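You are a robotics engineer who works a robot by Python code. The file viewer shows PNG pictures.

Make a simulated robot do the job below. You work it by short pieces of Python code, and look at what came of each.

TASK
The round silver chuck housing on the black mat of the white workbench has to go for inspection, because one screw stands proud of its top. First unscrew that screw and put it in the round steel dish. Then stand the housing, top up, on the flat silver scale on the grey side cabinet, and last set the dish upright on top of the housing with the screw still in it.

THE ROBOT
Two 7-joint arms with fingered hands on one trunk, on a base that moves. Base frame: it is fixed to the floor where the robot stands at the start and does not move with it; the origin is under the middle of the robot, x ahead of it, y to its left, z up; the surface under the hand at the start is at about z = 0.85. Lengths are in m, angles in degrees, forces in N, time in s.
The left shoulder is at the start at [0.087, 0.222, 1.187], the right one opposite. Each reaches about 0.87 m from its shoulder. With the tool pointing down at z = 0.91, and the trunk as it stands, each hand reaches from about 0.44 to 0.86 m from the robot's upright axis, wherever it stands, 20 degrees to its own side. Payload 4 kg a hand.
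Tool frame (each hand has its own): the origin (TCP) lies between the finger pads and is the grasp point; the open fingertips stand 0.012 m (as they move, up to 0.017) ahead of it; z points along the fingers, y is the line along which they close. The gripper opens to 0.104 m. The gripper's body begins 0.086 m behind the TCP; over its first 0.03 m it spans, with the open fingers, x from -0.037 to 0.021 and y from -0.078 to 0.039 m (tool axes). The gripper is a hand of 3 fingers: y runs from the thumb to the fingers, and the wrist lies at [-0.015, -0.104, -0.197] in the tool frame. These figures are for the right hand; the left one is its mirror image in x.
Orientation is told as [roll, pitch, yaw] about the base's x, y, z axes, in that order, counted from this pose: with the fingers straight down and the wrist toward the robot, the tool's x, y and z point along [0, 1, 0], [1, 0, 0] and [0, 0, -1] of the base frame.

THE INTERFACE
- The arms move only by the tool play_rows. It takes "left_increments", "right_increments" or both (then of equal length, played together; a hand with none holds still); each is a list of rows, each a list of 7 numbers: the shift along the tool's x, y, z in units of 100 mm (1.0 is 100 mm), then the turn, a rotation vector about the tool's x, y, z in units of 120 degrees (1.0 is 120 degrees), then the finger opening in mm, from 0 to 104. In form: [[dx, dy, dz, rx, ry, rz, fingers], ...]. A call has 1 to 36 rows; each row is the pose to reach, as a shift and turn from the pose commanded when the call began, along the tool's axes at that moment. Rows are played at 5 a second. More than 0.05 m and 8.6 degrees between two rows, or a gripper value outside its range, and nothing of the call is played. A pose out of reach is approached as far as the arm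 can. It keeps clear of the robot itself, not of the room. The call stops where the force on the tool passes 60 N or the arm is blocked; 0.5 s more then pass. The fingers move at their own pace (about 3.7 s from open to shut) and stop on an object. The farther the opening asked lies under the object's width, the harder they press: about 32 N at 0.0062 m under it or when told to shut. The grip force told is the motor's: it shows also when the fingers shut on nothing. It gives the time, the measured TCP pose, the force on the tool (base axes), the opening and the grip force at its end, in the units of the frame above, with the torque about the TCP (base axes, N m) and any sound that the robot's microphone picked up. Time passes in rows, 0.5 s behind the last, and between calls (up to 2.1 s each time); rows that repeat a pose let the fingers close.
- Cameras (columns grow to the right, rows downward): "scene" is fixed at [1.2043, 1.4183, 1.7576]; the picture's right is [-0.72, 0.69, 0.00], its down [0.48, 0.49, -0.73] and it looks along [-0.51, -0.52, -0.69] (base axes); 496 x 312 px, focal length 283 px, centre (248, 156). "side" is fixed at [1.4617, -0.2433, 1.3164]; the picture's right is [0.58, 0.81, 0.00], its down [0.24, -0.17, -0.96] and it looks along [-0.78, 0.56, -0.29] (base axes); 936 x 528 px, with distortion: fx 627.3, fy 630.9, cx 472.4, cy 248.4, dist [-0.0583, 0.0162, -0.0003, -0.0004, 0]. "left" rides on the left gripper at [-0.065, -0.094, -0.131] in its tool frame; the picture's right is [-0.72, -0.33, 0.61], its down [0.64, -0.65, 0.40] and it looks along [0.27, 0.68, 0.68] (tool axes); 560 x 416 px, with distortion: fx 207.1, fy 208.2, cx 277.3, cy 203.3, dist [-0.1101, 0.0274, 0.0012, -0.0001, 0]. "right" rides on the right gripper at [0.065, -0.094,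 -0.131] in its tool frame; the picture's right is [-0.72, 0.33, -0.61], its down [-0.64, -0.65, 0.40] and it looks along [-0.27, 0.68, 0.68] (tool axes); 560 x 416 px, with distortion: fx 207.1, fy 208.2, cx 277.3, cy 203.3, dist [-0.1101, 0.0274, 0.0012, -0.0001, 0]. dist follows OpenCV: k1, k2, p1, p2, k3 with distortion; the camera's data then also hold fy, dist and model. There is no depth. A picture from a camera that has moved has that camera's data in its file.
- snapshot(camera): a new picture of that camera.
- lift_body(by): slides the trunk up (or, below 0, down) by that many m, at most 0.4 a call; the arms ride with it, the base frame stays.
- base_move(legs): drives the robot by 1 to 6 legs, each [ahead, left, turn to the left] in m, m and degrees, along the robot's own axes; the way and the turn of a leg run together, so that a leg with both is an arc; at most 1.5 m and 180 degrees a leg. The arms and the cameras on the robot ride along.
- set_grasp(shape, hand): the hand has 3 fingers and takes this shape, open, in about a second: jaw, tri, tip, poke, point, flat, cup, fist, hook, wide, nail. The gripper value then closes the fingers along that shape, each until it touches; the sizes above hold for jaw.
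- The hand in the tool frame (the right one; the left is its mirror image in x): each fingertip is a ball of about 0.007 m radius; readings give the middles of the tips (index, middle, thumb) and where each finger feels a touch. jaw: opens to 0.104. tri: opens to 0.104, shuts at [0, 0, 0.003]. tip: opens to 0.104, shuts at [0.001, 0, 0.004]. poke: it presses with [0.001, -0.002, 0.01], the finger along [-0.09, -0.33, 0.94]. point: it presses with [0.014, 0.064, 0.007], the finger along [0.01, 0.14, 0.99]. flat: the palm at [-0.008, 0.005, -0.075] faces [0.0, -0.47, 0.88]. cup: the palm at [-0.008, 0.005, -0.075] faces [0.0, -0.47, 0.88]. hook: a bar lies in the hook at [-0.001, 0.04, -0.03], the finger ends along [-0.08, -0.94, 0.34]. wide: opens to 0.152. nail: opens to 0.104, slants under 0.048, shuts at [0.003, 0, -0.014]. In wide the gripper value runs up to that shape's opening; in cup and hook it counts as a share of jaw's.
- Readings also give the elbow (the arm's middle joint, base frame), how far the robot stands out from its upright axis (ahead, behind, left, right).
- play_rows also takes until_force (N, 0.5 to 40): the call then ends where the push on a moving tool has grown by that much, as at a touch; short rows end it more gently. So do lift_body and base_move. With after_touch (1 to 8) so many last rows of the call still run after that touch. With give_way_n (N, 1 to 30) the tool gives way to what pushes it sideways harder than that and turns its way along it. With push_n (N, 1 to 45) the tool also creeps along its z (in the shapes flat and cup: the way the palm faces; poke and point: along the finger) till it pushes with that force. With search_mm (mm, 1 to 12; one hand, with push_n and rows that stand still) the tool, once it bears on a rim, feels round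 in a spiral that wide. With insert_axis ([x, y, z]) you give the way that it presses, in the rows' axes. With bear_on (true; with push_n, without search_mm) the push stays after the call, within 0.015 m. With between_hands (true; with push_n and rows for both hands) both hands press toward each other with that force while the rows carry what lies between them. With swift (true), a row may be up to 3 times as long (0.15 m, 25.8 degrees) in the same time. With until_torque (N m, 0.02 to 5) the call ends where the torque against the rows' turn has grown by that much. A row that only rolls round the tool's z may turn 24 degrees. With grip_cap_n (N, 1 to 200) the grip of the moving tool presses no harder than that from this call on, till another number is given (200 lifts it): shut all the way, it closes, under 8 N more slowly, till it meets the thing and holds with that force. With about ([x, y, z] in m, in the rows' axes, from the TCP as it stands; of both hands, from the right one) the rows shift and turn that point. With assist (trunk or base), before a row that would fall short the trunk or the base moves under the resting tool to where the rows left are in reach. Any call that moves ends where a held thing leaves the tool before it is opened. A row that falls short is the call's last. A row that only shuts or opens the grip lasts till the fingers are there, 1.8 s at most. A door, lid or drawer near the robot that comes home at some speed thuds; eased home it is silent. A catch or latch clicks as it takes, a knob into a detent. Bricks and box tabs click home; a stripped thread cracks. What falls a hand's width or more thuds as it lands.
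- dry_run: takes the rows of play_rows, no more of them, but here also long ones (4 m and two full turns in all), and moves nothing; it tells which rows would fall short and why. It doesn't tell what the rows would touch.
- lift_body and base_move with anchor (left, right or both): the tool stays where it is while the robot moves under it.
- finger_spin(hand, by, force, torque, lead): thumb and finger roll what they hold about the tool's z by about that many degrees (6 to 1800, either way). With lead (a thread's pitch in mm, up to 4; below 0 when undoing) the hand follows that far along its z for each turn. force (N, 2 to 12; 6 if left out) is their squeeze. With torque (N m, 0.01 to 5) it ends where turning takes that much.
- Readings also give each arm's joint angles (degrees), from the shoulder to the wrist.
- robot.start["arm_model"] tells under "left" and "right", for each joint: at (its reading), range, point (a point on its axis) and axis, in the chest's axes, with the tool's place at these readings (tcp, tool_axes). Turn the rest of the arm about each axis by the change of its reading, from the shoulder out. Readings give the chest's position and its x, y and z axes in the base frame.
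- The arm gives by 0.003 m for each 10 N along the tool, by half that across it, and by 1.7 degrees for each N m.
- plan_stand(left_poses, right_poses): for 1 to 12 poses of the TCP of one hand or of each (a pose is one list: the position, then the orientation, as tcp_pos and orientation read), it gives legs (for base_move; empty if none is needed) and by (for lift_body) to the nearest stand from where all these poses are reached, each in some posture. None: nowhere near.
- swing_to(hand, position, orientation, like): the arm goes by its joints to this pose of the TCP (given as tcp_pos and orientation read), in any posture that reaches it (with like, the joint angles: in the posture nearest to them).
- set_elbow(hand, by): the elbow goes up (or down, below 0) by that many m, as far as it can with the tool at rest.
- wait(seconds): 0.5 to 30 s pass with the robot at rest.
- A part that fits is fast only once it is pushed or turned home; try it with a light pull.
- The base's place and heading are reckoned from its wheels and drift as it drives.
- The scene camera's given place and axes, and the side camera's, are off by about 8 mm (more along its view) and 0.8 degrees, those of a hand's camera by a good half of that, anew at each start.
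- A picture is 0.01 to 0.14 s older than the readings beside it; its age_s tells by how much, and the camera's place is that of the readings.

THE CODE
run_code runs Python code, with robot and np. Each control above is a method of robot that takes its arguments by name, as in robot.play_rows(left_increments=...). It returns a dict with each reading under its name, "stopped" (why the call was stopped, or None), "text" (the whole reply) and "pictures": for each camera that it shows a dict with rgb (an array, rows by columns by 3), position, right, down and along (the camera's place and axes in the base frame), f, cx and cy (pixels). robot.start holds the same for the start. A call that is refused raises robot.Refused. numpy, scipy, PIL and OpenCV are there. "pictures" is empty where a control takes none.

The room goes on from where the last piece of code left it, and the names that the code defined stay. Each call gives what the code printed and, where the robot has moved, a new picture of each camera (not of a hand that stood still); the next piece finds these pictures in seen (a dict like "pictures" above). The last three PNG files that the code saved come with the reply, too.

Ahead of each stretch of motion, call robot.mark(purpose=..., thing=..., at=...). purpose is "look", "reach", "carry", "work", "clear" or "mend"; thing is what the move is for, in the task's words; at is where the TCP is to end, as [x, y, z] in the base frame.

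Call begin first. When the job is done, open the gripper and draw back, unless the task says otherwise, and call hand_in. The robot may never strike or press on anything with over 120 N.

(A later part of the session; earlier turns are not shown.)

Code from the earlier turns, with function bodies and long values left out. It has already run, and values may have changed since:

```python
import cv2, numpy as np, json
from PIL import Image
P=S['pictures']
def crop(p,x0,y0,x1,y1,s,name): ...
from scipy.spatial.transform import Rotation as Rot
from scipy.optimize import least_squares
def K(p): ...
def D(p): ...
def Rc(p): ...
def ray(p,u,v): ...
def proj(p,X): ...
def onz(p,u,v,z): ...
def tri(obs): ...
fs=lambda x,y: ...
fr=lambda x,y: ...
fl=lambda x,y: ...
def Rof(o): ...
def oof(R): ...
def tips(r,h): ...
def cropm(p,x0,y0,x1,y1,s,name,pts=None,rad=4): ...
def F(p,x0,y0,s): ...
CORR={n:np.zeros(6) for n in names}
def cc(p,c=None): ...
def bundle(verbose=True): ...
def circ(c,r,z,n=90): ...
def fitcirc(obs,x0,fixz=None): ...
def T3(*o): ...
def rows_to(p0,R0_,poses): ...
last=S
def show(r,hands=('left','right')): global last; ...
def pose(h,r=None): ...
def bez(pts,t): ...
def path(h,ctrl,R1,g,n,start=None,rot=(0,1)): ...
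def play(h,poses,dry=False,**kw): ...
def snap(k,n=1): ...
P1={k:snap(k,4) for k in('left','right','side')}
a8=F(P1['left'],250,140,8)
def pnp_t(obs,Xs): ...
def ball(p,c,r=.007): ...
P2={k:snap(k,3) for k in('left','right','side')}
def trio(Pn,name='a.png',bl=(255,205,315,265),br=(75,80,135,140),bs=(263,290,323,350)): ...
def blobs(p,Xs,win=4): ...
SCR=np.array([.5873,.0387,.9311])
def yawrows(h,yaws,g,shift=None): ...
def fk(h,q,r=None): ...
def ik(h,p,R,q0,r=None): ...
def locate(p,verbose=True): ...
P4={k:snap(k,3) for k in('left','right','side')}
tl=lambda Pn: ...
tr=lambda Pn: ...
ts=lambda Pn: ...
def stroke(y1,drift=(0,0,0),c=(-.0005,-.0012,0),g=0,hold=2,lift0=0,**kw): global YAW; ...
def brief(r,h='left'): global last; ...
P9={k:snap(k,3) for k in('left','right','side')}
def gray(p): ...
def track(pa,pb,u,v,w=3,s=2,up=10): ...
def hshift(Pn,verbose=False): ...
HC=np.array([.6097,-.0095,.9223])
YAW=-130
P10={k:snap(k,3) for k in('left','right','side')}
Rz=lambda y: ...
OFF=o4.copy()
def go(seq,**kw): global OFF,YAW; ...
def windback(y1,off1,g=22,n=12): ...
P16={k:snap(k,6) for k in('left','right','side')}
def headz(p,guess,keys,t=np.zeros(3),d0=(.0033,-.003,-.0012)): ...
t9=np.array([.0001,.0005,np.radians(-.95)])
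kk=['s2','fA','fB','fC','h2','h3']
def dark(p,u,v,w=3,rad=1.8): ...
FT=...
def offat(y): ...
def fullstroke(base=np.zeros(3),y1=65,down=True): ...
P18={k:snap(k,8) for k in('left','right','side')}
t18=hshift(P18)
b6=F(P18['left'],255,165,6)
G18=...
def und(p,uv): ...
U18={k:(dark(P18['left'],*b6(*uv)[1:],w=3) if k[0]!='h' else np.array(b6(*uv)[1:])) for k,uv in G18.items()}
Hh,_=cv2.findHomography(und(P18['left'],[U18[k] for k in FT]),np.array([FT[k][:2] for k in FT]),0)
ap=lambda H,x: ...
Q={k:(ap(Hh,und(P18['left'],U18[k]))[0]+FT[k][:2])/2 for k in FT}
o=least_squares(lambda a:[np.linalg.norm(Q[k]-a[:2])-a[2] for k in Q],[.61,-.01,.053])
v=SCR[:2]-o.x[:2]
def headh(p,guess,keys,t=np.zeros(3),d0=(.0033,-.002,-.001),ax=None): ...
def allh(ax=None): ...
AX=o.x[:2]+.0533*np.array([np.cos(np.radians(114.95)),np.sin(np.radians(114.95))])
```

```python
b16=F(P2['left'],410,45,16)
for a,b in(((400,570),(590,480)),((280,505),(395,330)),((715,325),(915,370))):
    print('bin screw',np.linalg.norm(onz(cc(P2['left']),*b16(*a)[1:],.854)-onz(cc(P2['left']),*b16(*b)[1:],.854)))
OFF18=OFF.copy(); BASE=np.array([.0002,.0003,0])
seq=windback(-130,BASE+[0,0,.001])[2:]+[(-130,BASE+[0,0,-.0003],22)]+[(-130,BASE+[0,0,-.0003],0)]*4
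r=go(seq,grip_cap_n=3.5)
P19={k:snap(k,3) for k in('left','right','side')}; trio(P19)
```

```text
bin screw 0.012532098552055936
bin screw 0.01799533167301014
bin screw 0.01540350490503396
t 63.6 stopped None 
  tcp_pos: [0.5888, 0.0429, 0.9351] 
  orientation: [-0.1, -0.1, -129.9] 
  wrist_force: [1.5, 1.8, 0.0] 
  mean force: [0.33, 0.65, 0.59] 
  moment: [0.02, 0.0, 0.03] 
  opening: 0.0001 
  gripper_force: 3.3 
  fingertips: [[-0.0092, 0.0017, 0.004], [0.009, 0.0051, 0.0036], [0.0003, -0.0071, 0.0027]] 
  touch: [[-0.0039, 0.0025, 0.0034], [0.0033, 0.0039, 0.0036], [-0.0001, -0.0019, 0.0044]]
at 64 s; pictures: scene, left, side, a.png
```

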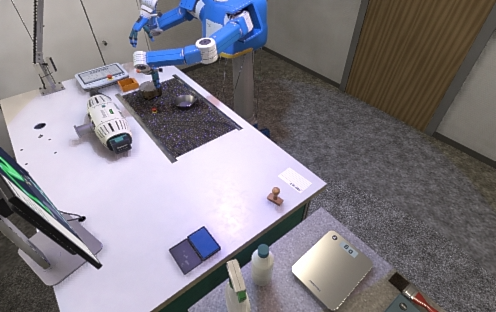

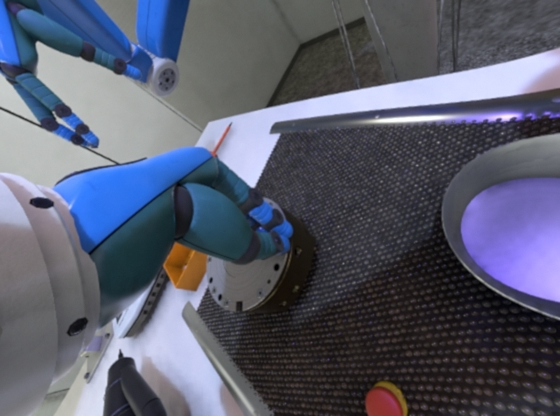

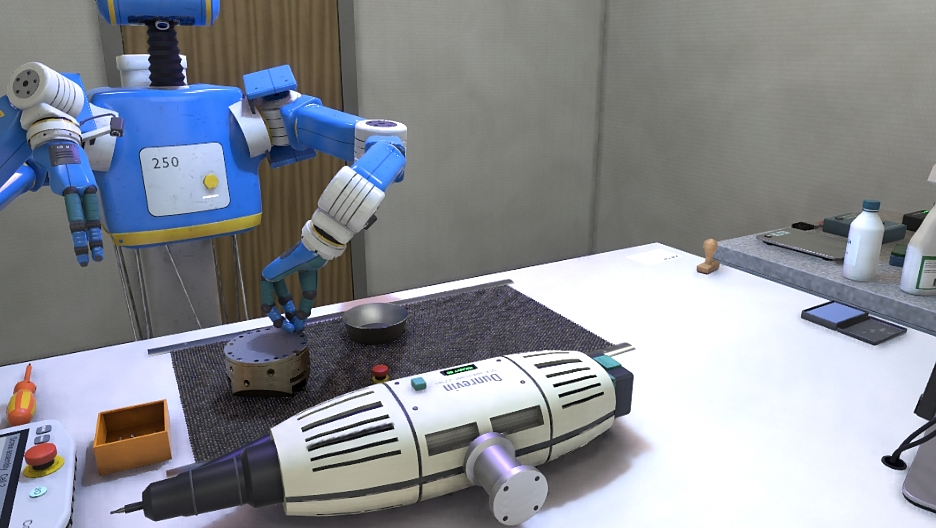

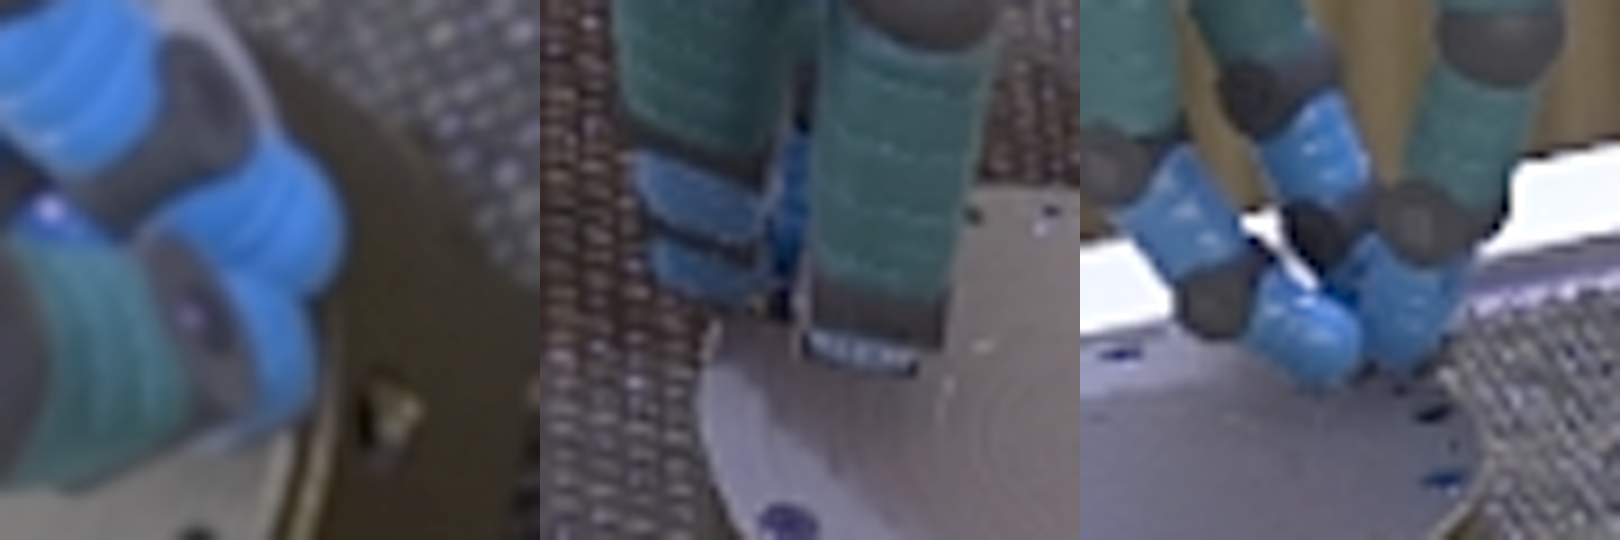

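```python
def turn(y1,base):
    n=int(np.ceil((y1-YAW)/8.4)); seq=[(y,base+offat(y),0) for y in np.linspace(YAW,y1,n+1)[1:]]
    return seq+[seq[-1]]*2
r=go(turn(-30,BASE))
r=go(turn(65,BASE))
P20={k:snap(k,3) for k in('left','right','side')}; trio(P20)
```

```text
t 66.6 stopped None 
  tcp_pos: [0.5847, 0.0444, 0.9343] 
  orientation: [-0.3, -0.2, -30.1] 
  wrist_force: [-2.4, 2.1, 1.5] 
  mean force: [-2.2, 2.51, 0.9] 
  moment: [-0.01, -0.03, 0.02] 
  opening: 0.0001 
  gripper_force: 3.6 
  fingertips: [[-0.0074, -0.0021, 0.0027], [0.0091, 0.004, 0.0027], [0.0009, -0.0049, 0.0019]] 
  touch: [[-0.0038, 0.0029, 0.0021], [0.0032, 0.0041, 0.0025], [-0.0008, 0.0016, 0.0024]]
t 69.7 stopped None 
  tcp_pos: [0.5844, 0.0391, 0.935] 
  orientation: [-0.1, 0.0, 64.8] 
  wrist_force: [-4.3, -1.7, 1.3] 
  mean force: [-4.15, -0.32, 1.03] 
  moment: [0.02, 0.05, 0.0] 
  opening: 0.0001 
  gripper_force: 2.7 
  fingertips: [[-0.0066, -0.0031, 0.0019], [0.0092, 0.0069, 0.0054], [0.0014, -0.0045, 0.0019]] 
  touch: [[-0.0039, 0.0025, 0.0021], [0.0047, 0.0044, 0.0123], [-0.0012, -0.0023, 0.0066]]
at 70 s; pictures: scene, left, side, a.png
```

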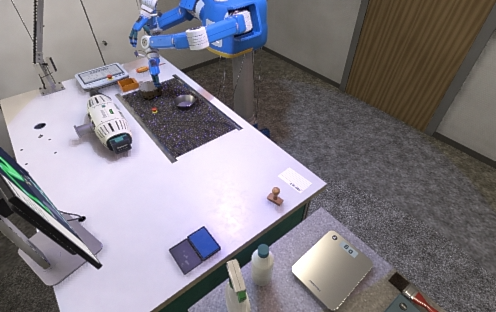

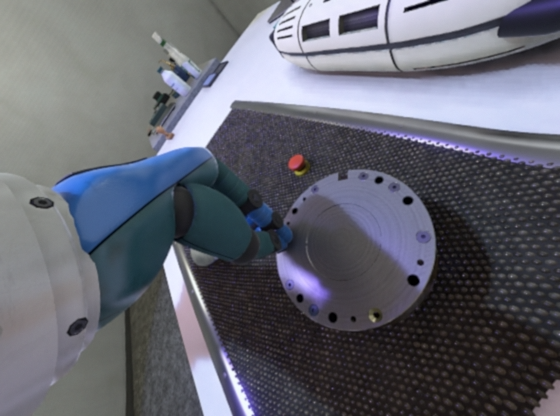

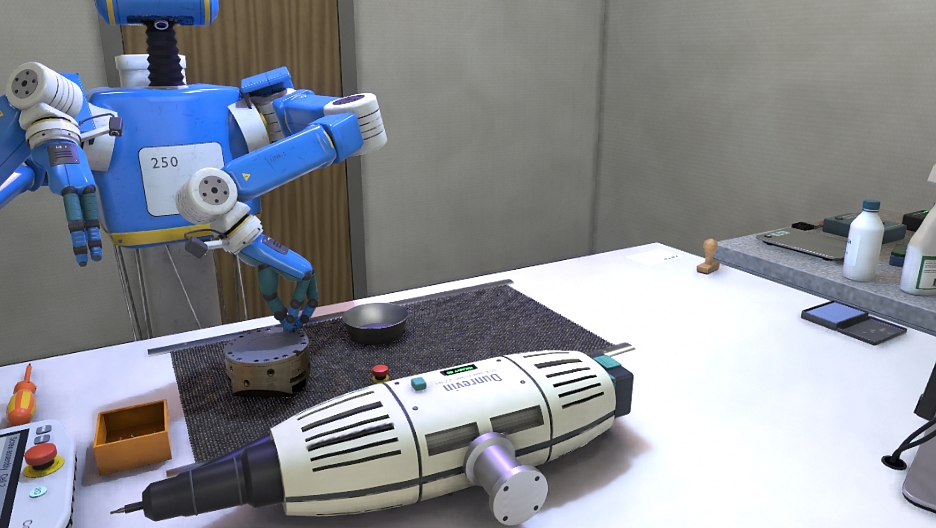

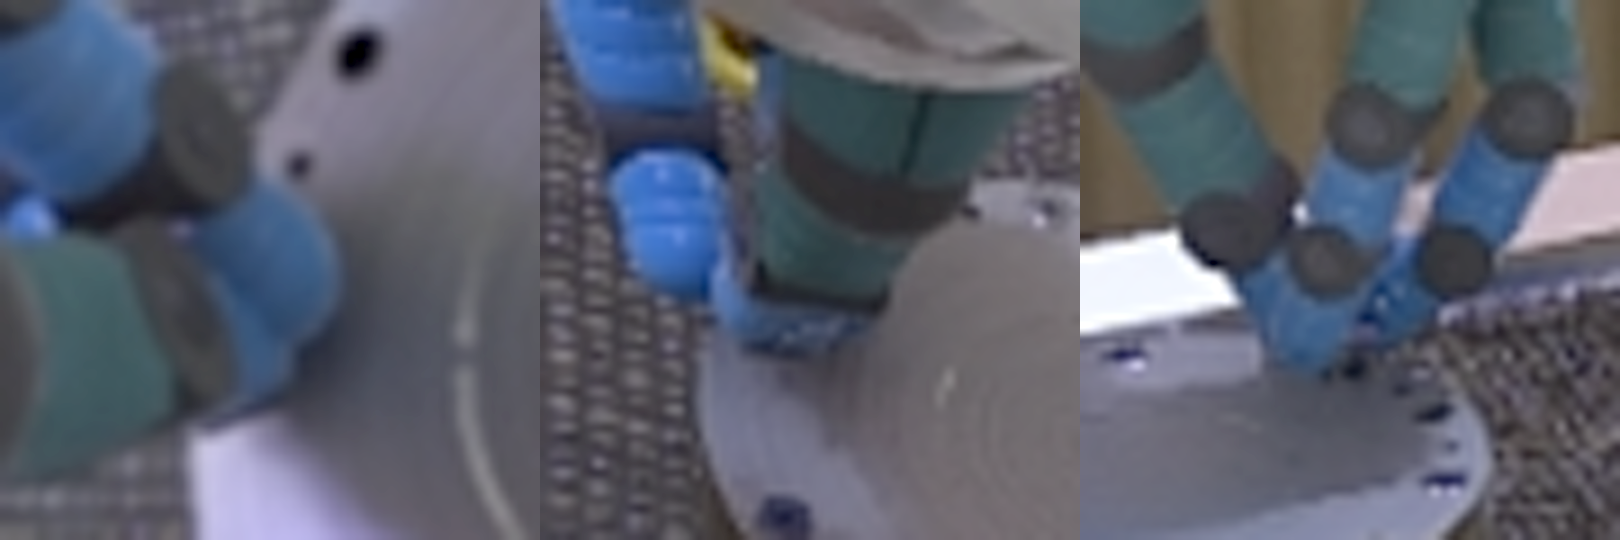

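```python
r=go([(65,OFF,22),(65,(OFF+OFF18)/2,22),(65,OFF18,22)])
P21={k:snap(k,8) for k in('left','right','side')}; t21=hshift(P21)
Image.fromarray(np.hstack([(255*(cropm(Pn['left'],268,220,298,250,20,None)/255.)**.8).astype(np.uint8) for Pn in (P18,P21)])).save('a.png')
def headrel(Pn,ref=None,s=5):
    ref=ref or P18; ks=['s1','h1','s2','fA','fF','h6','fE','h5','h2','h3','h4']
    A=np.array([U18[k] for k in ks]); B=np.array([a+track(ref['left'],Pn['left'],*a,5 if k[0]=='h' else 3,s,20)[0] for k,a in zip(ks,A)])
    p=Pn['left']; H,_=cv2.findHomography(und(p,B),und(p,A),0); res=(ap(H,und(p,B))-und(p,A))*207
    h0=dark(ref['left'],*b6(151,432)[1:],w=2); dh,c=track(ref['left'],p,*h0,3,s,20)
    out=[]
    for h1 in(h0+dh,dark(p,*(h0+dh),w=2)):
        dd=(ap(H,und(p,h1))-und(p,h0))[0]*207
        e=(proj(cc(ref['left']),SCR+[0,0,.001])-proj(cc(ref['left']),SCR))[0]
        out.append((round(dd@e/(e@e),2),round(float(np.cross(e,dd)/(e@e)),2)))
    print('rise mm, side mm',out,'match',c,'fit',np.abs(res).max().round(2),'px/mm',e,'head px',h0+dh)
headrel(P21)
headh(P21['left'],b6(151,432)[1:],list(FT),t21,d0=(0,-.001,-.001))
```

```text
t 72.3 stopped None 
  tcp_pos: [0.5874, 0.0408, 0.9375] 
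  orientation: [0.0, -0.1, 64.8] 
  wrist_force: [-0.5, 0.1, 0.6] 
  mean force: None 
  moment: [-0.03, 0.01, 0.0] 
  opening: 0.0211 
  gripper_force: 0.0 
  fingertips: [[-0.008, 0.0187, 0.0039], [0.0079, 0.0177, 0.0049], [-0.0009, -0.0181, 0.0034]] 
  touch: None
housing shift [0.0004 0.0009] -1.39 screw shift [0.0015 0.0014 0.    ] n 10 ref [-0.65  0.2 ]
rise mm, side mm [(np.float64(-0.04), 0.13), (np.float64(-0.15), 0.04)] match 0.97 fit 0.7 px/mm [-0.7046 -0.3186] head px [279.125 236.075]
proud 8.27 mm res [ 0.05 -0.1 ] fit 1.36 d [-0.0001 -0.0009 -0.0014]
at 72 s; pictures: scene, left, side, a.png
```

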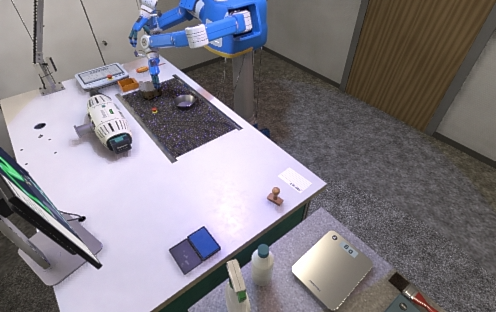

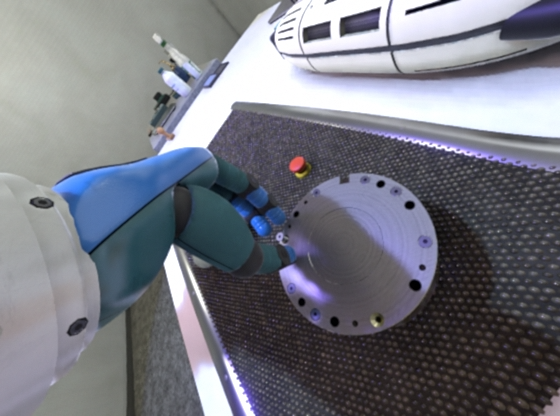

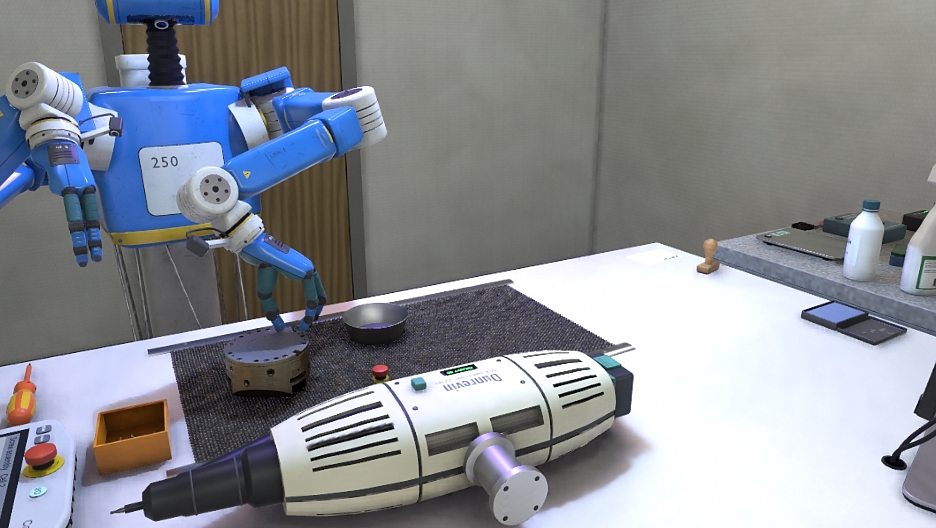

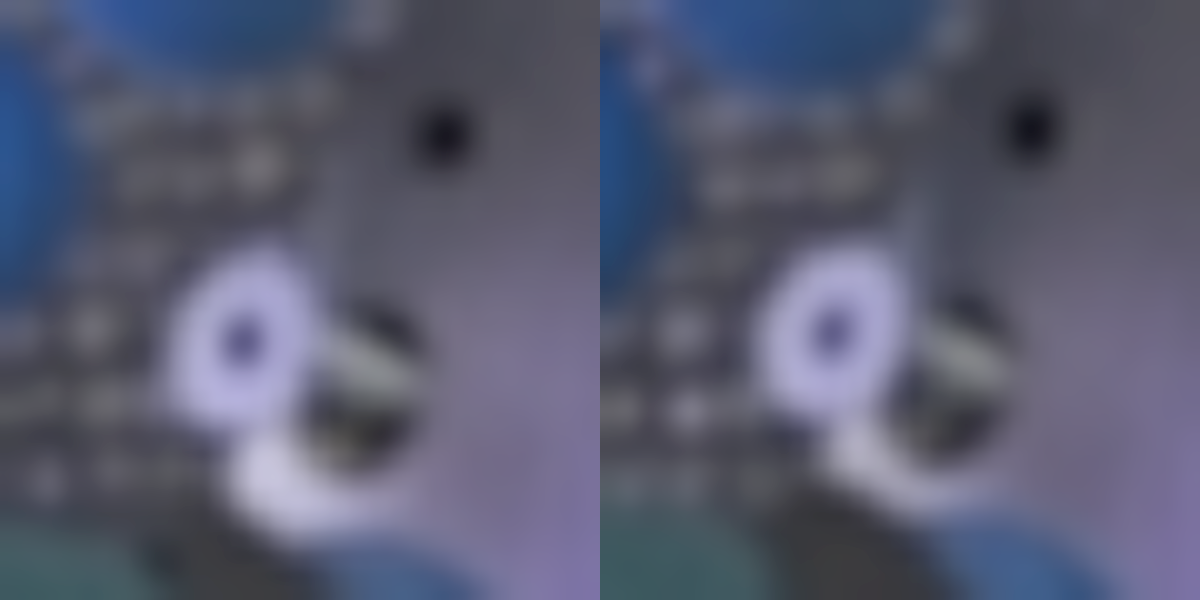

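```python
robot.mark(purpose='mend',thing='screw',at=[.5876,.0407,.9355])
r=go([(65,OFF+[0,0,.005],22),(65,OFF+[0,0,.009],22)])
r=robot.set_grasp(shape='tip',hand='left'); brief(r)
CP=np.array([-.0005,-.0012,0]); B0=np.array([-.0012,-.0005,0])
tipoff=lambda y,z=0:B0-Rz(y)@CP+[0,0,z]
n=15; seq=[]
for i in range(1,n+1):
    u=i/n; e=.3*u+.7*(3*u*u-2*u**3); seq.append((65-195*e,OFF*(1-e)+tipoff(-130,.004)*e,18))
seq.append((-130,tipoff(-130,.001),18))
r=go(seq)
P22={k:snap(k,6) for k in('left','right','side')}; trio(P22)
def scr_tool(Pn,r,guess,h=.0083,ztop=None):
    p=Pn['left']; uv=dark(p,*guess,w=2,rad=2.5); pos,R=pose('left',r)
    return uv
print(dark(P22['left'],278,239.5,w=2,rad=2.5))
headh(P22['left'],dark(P22['left'],278,239.5,w=2,rad=2.5),kk,t21)
```

```text
t 73.5 stopped None 
  tcp_pos: [0.585, 0.0411, 0.9455] 
  orientation: [0.0, -0.1, 64.8] 
  wrist_force: [0.1, -0.5, 0.2] 
  mean force: None 
  moment: [-0.01, -0.04, -0.01] 
  opening: 0.0211 
  gripper_force: 0.1 
  fingertips: [[-0.008, 0.0187, 0.0039], [0.0079, 0.0177, 0.0049], [0.0006, -0.0182, 0.003]] 
  touch: None
t 74.4 stopped None 
  tcp_pos: [0.5849, 0.0411, 0.9454] 
  orientation: [0.0, -0.1, 64.8] 
  wrist_force: [-1.1, 0.3, 0.1] 
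  mean force: None 
  moment: [-0.04, -0.03, 0.0] 
  opening: 0.0987 
  gripper_force: 0.1 
  fingertips: [[-0.0008, 0.0571, 0.0038], [0.0093, -0.0037, -0.0445], [0.0005, -0.0575, 0.0022]] 
  touch: None
t 78.2 stopped None 
  tcp_pos: [0.5867, 0.0405, 0.9373] 
  orientation: [0.0, -0.2, -130.0] 
  wrist_force: [0.3, -0.2, -0.6] 
  mean force: None 
  moment: [0.01, -0.01, -0.02] 
  opening: 0.0187 
  gripper_force: 0.0 
  fingertips: [[0.0001, 0.0153, 0.0044], [0.0091, -0.0045, -0.0476], [-0.0006, -0.0164, 0.003]] 
  touch: None
[278.425 239.625]
proud 8.25 mm res [ 0.03 -0.06] fit 0.32 d [ 0.0038 -0.0016 -0.0005]
at 78 s; pictures: scene, left, side, a.png
```

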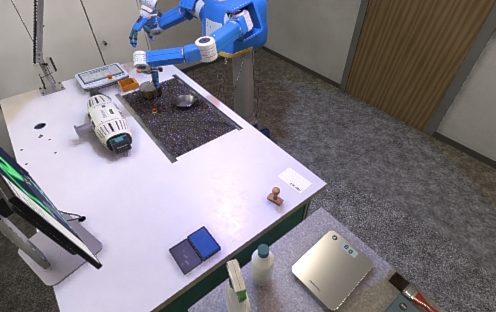

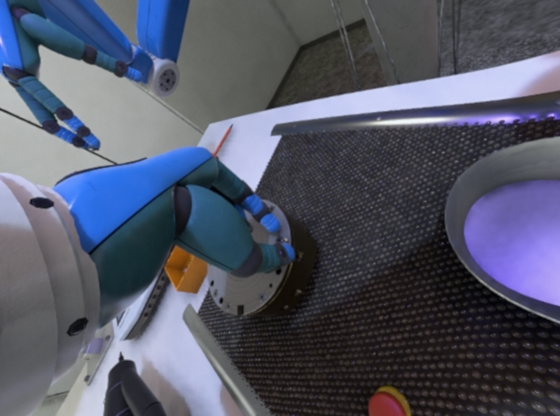

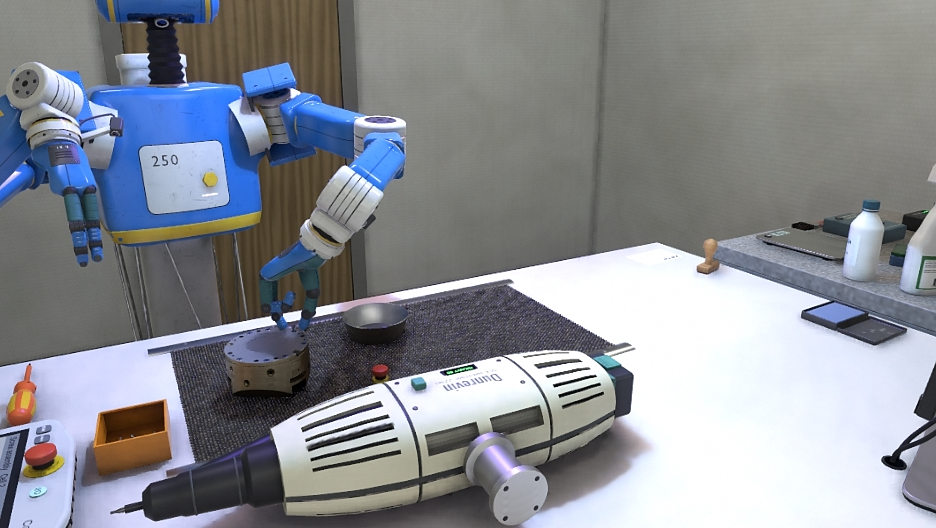

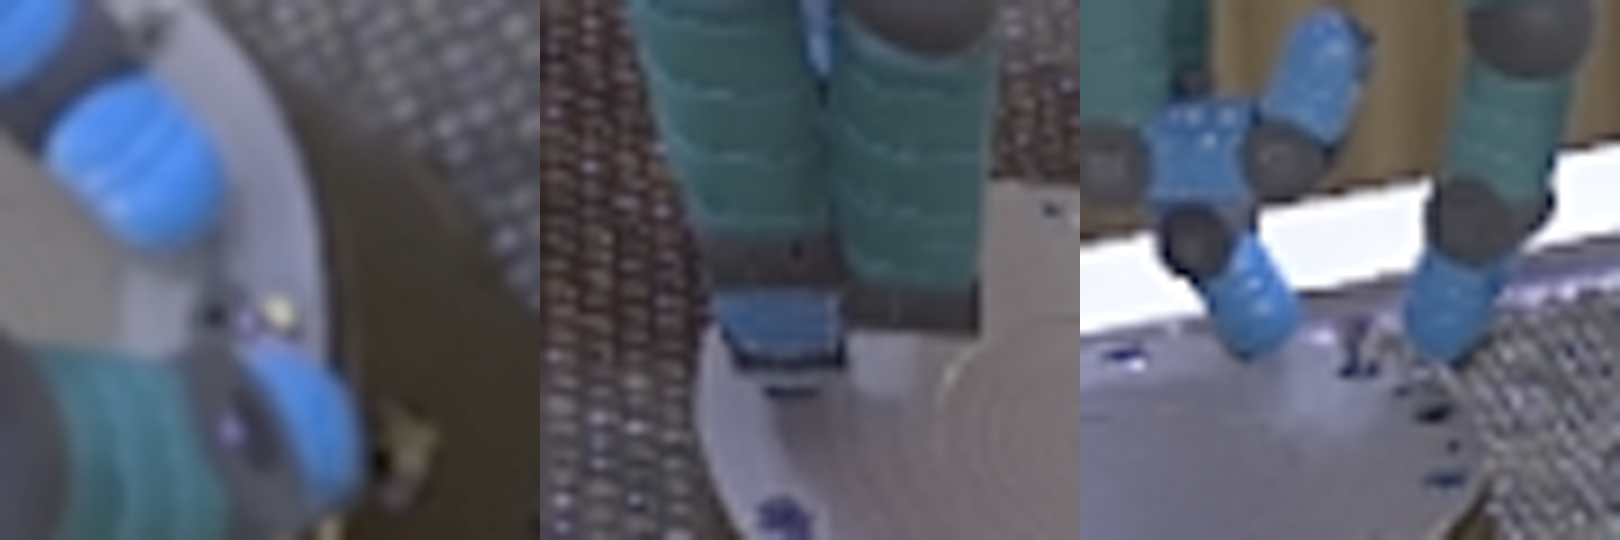

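```python
robot.mark(purpose='work',thing='screw',at=[.588,.042,.9355])
CP=np.array([-.0009,-.0012,0])
o_=tipoff(-130,-.0012)
r=go([(-130,o_,18)]+[(-130,o_,0)]*4,grip_cap_n=14)
P23={k:snap(k,3) for k in('left','right','side')}; trio(P23)
print('tool force',Rz(YAW).T@np.array(r['left_mean force']))
```

```text
t 80.0 stopped None 
  tcp_pos: [0.5878, 0.04, 0.9353] 
  orientation: [0.0, -0.1, -129.9] 
  wrist_force: [0.0, -0.5, 2.9] 
  mean force: [-0.01, -0.33, 3.14] 
  moment: [0.02, 0.02, 0.03] 
  opening: 0.0043 
  gripper_force: 13.8 
  fingertips: [[-0.0004, 0.0061, 0.0046], [0.0091, -0.0043, -0.053], [-0.0004, -0.0097, 0.0014]] 
  touch: [[-0.0013, 0.0017, 0.0043], None, [-0.0004, -0.0046, 0.0041]]
tool force [ 0.2045  0.2592 -3.14  ]
at 80 s; pictures: scene, left, side, a.png
```

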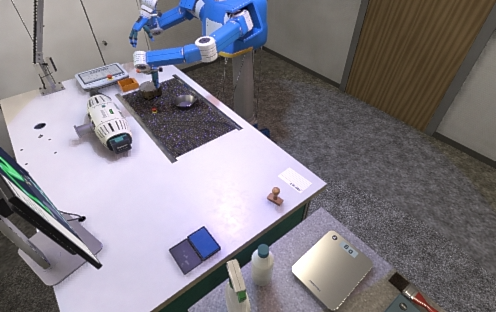

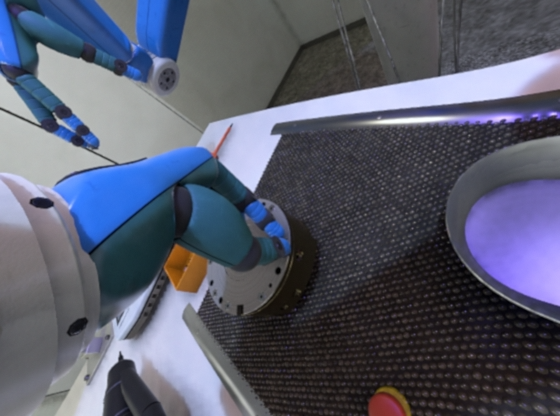

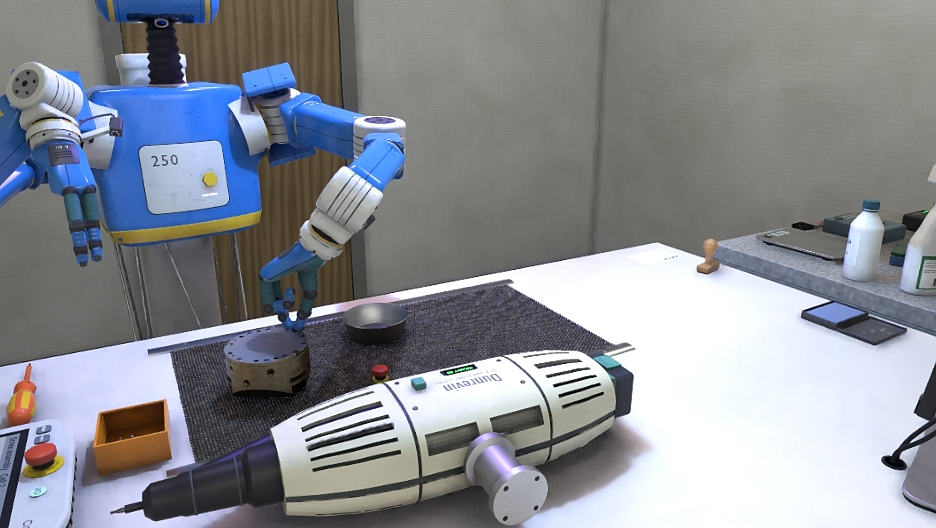

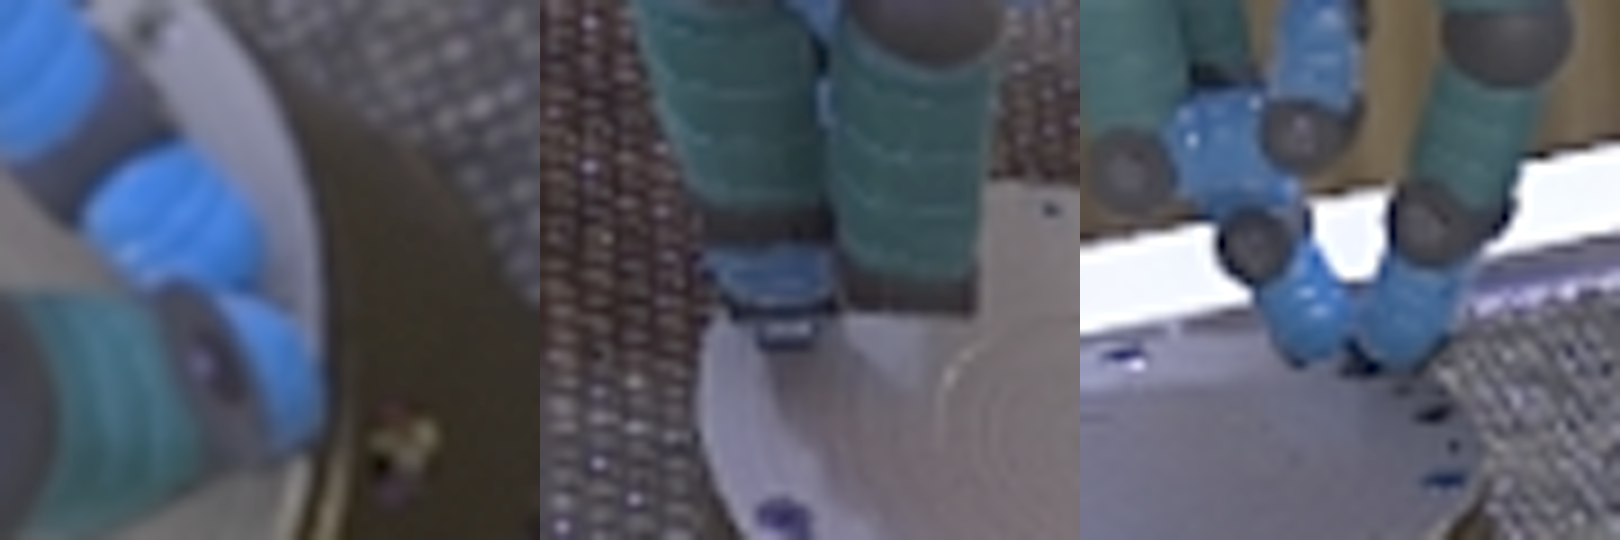

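```python
def tturn(y1,z=-.0012,step=5,hold=0,g=0,extra=np.zeros(3),**kw):
    n=int(np.ceil(abs(y1-YAW)/step)); e0=OFF-tipoff(YAW); e1=np.array([0,0,z])+extra
    seq=[(y,tipoff(y)+e0+(e1-e0)*(i+1)/n,g) for i,y in enumerate(np.linspace(YAW,y1,n+1)[1:])]
    r=go(seq+[seq[-1]]*hold,**kw); f=r.get('left_mean force'); f=r['left_wrist_force'] if f is None else f
    print('  tool force',Rz(YAW).T@np.array(f)); return r
r=tturn(-105)
P24={k:snap(k,3) for k in('left','right','side')}; trio(P24)
```

```text
t 81.5 stopped None 
  tcp_pos: [0.5868, 0.0405, 0.9396] 
  orientation: [0.1, -0.1, -105.2] 
  wrist_force: [-1.5, -0.1, 10.3] 
  mean force: None 
  moment: [-0.01, 0.05, -0.03] 
  opening: 0.0039 
  gripper_force: 0.0 
  fingertips: [[-0.003, 0.0011, 0.0012], [0.0077, -0.0041, -0.057], [0.0028, -0.0064, 0.0016]] 
  touch: [[-0.0023, 0.0, 0.0052], None, None]
  tool force [ -1.423    0.4848 -10.3   ]
at 82 s; pictures: scene, left, side, a.png
```

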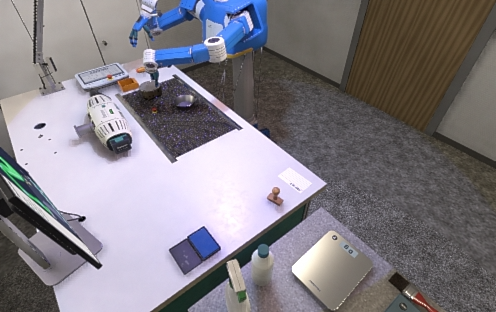

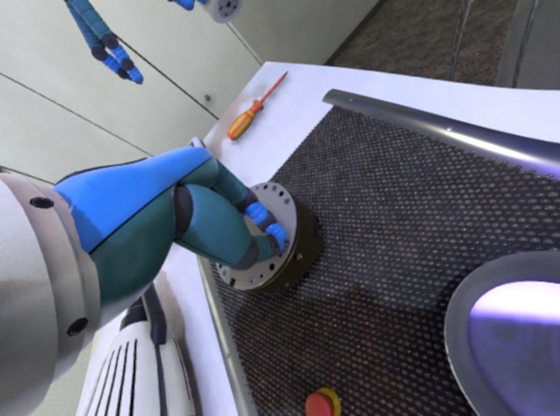

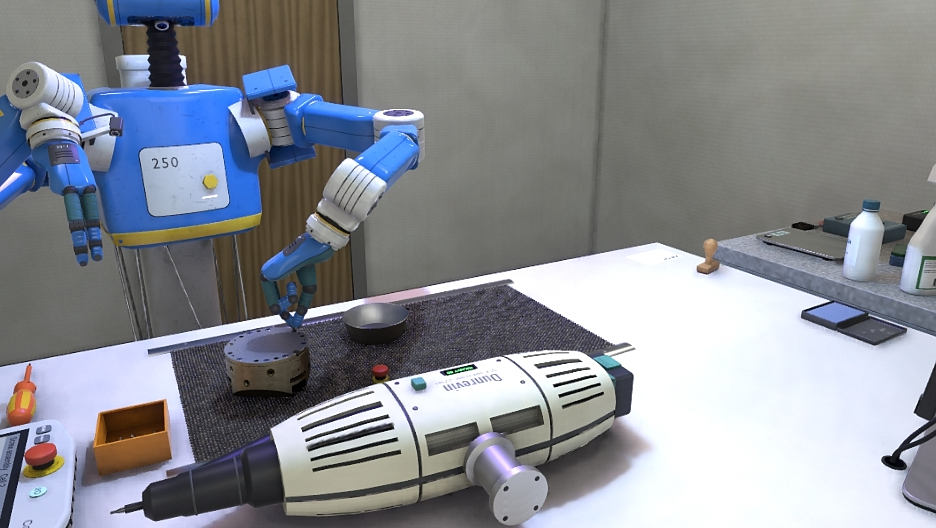

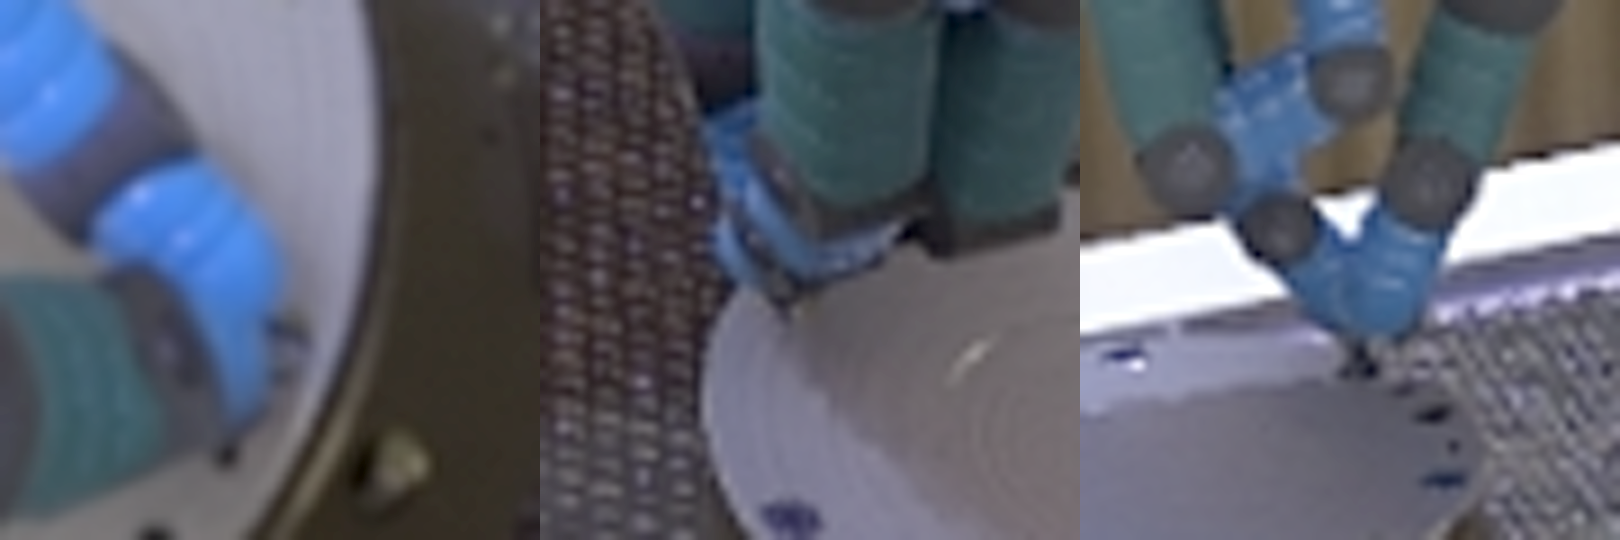

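```python
robot.mark(purpose='mend',thing='screw',at=[.590,.039,.92])
r=go([(YAW,OFF+[0,0,.004],18),(YAW,OFF+[0,0,.008],18),(YAW,OFF+[0,0,.014],18)],grip_cap_n=6)
r=robot.set_grasp(shape='nail',hand='left'); brief(r)
CP=np.array([-.003,-.0005,0])
n=14; seq=[]; y0=YAW
for i in range(1,n+1):
    u=i/n; e=3*u*u-2*u**3; seq.append((y0+(-130-y0)*e,OFF*(1-e)+tipoff(-130,.006)*e,18))
r=go(seq)
P25={k:snap(k,6) for k in('left','right','side')}; trio(P25,bs=(263,280,323,340)); t25=hshift(P25)
```

```text
t 82.7 stopped None 
  tcp_pos: [0.5886, 0.0411, 0.9483] 
  orientation: [-0.3, -0.2, -105.1] 
  wrist_force: [0.2, -0.1, -0.7] 
  mean force: None 
  moment: [0.02, -0.01, -0.01] 
  opening: 0.017 
  gripper_force: 0.1 
  fingertips: [[0.0, 0.0171, 0.0043], [0.0084, -0.0035, -0.0467], [0.0, -0.017, 0.0037]] 
  touch: None
t 83.6 stopped None 
  tcp_pos: [0.5882, 0.0411, 0.9482] 
  orientation: [-0.3, -0.2, -105.1] 
  wrist_force: [-0.7, -0.6, 0.5] 
  mean force: None 
  moment: [0.01, 0.02, 0.03] 
  opening: 0.0986 
  gripper_force: 0.0 
  fingertips: [[0.0008, 0.058, 0.0014], [0.0084, -0.0035, -0.0467], [0.0002, -0.0596, 0.0022]] 
  touch: None
t 86.5 stopped None 
  tcp_pos: [0.5896, 0.039, 0.9422] 
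  orientation: [-0.3, -0.1, -130.0] 
  wrist_force: [0.2, 0.0, -0.2] 
  mean force: None 
  moment: [0.02, 0.02, 0.01] 
  opening: 0.0183 
  gripper_force: 0.1 
  fingertips: [[-0.003, 0.0159, -0.014], [0.0075, -0.0042, -0.0467], [-0.0034, -0.0166, -0.0149]] 
  touch: None
housing shift [0.0002 0.0008] -1.32 screw shift [0.0013 0.0013 0.    ] n 9 ref [-0.2  0.2]
at 87 s; pictures: scene, left, side, a.png
```

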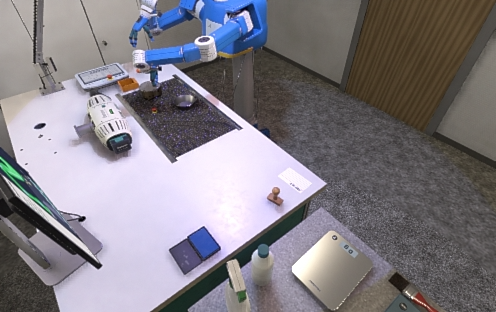

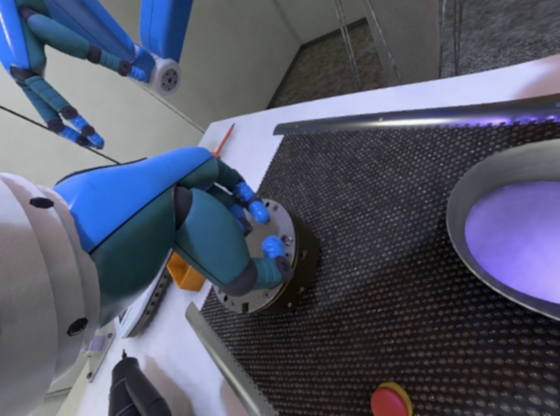

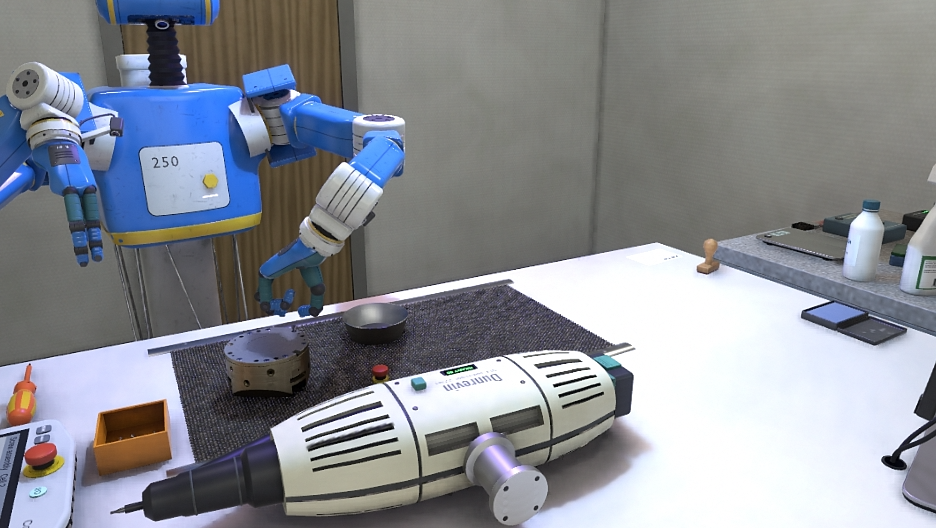

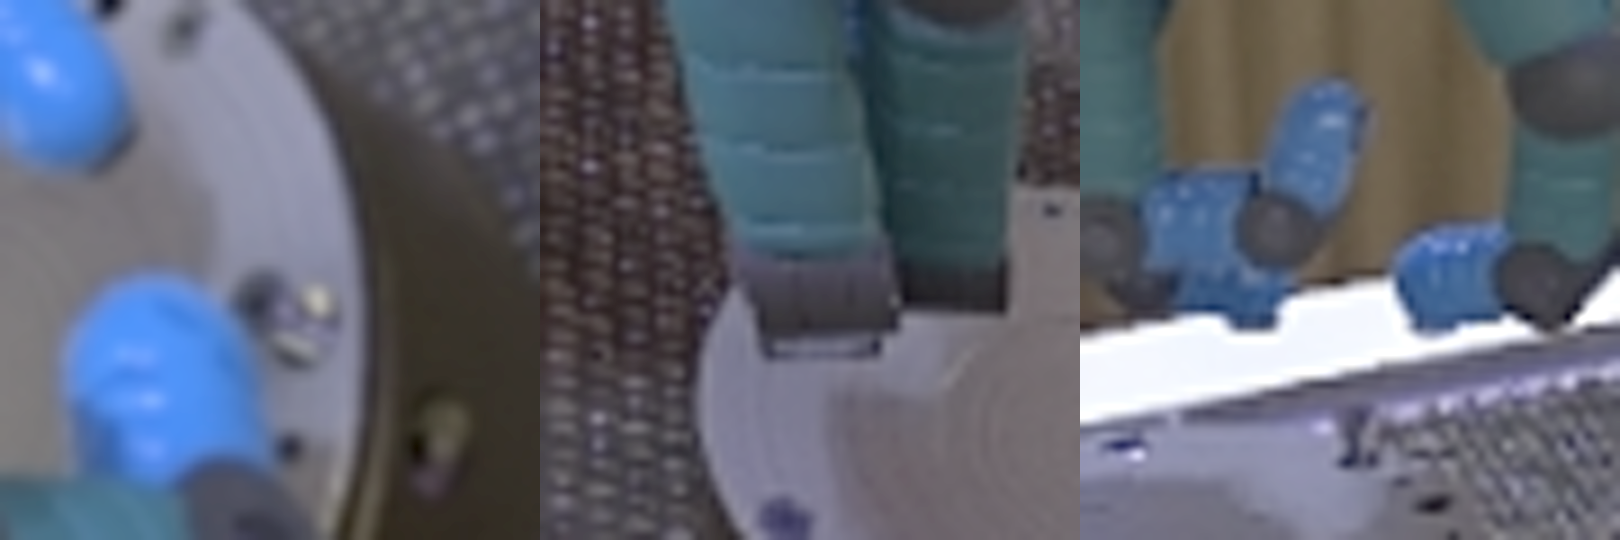

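```python
cropm(cc(P25['side']),250,270,330,340,14,'b.png',tips(last,'left')+[.0015,-.0023,-.001])
r=go([(-130,tipoff(-130,z),18) for z in(.001,-.004,-.009,-.013,-.015,-.0165,-.018,-.0195,-.021,-.0225)],until_force=3)
P26={k:snap(k,6) for k in('left','right','side')}; trio(P26,bl=(235,195,295,255))
```

```text
t 89.1 stopped stopped in row 10 (left hand): the force on the tool changed by as much as was asked; the commanded pose now lies on the row's line, as far along as the tool got 
  tcp_pos: [0.5893, 0.0401, 0.9162] 
  orientation: [-0.3, -0.1, -130.0] 
  wrist_force: [0.0, -0.4, 1.0] 
  mean force: None 
  moment: [0.02, 0.01, 0.0] 
  opening: 0.0185 
  gripper_force: 0.0 
  fingertips: [[-0.003, 0.0159, -0.014], [0.0075, -0.0042, -0.0467], [-0.0034, -0.0166, -0.0149]] 
  touch: [[-0.006, 0.0139, -0.0072], None, None]
at 89 s; pictures: scene, left, side, b.png, a.png
```

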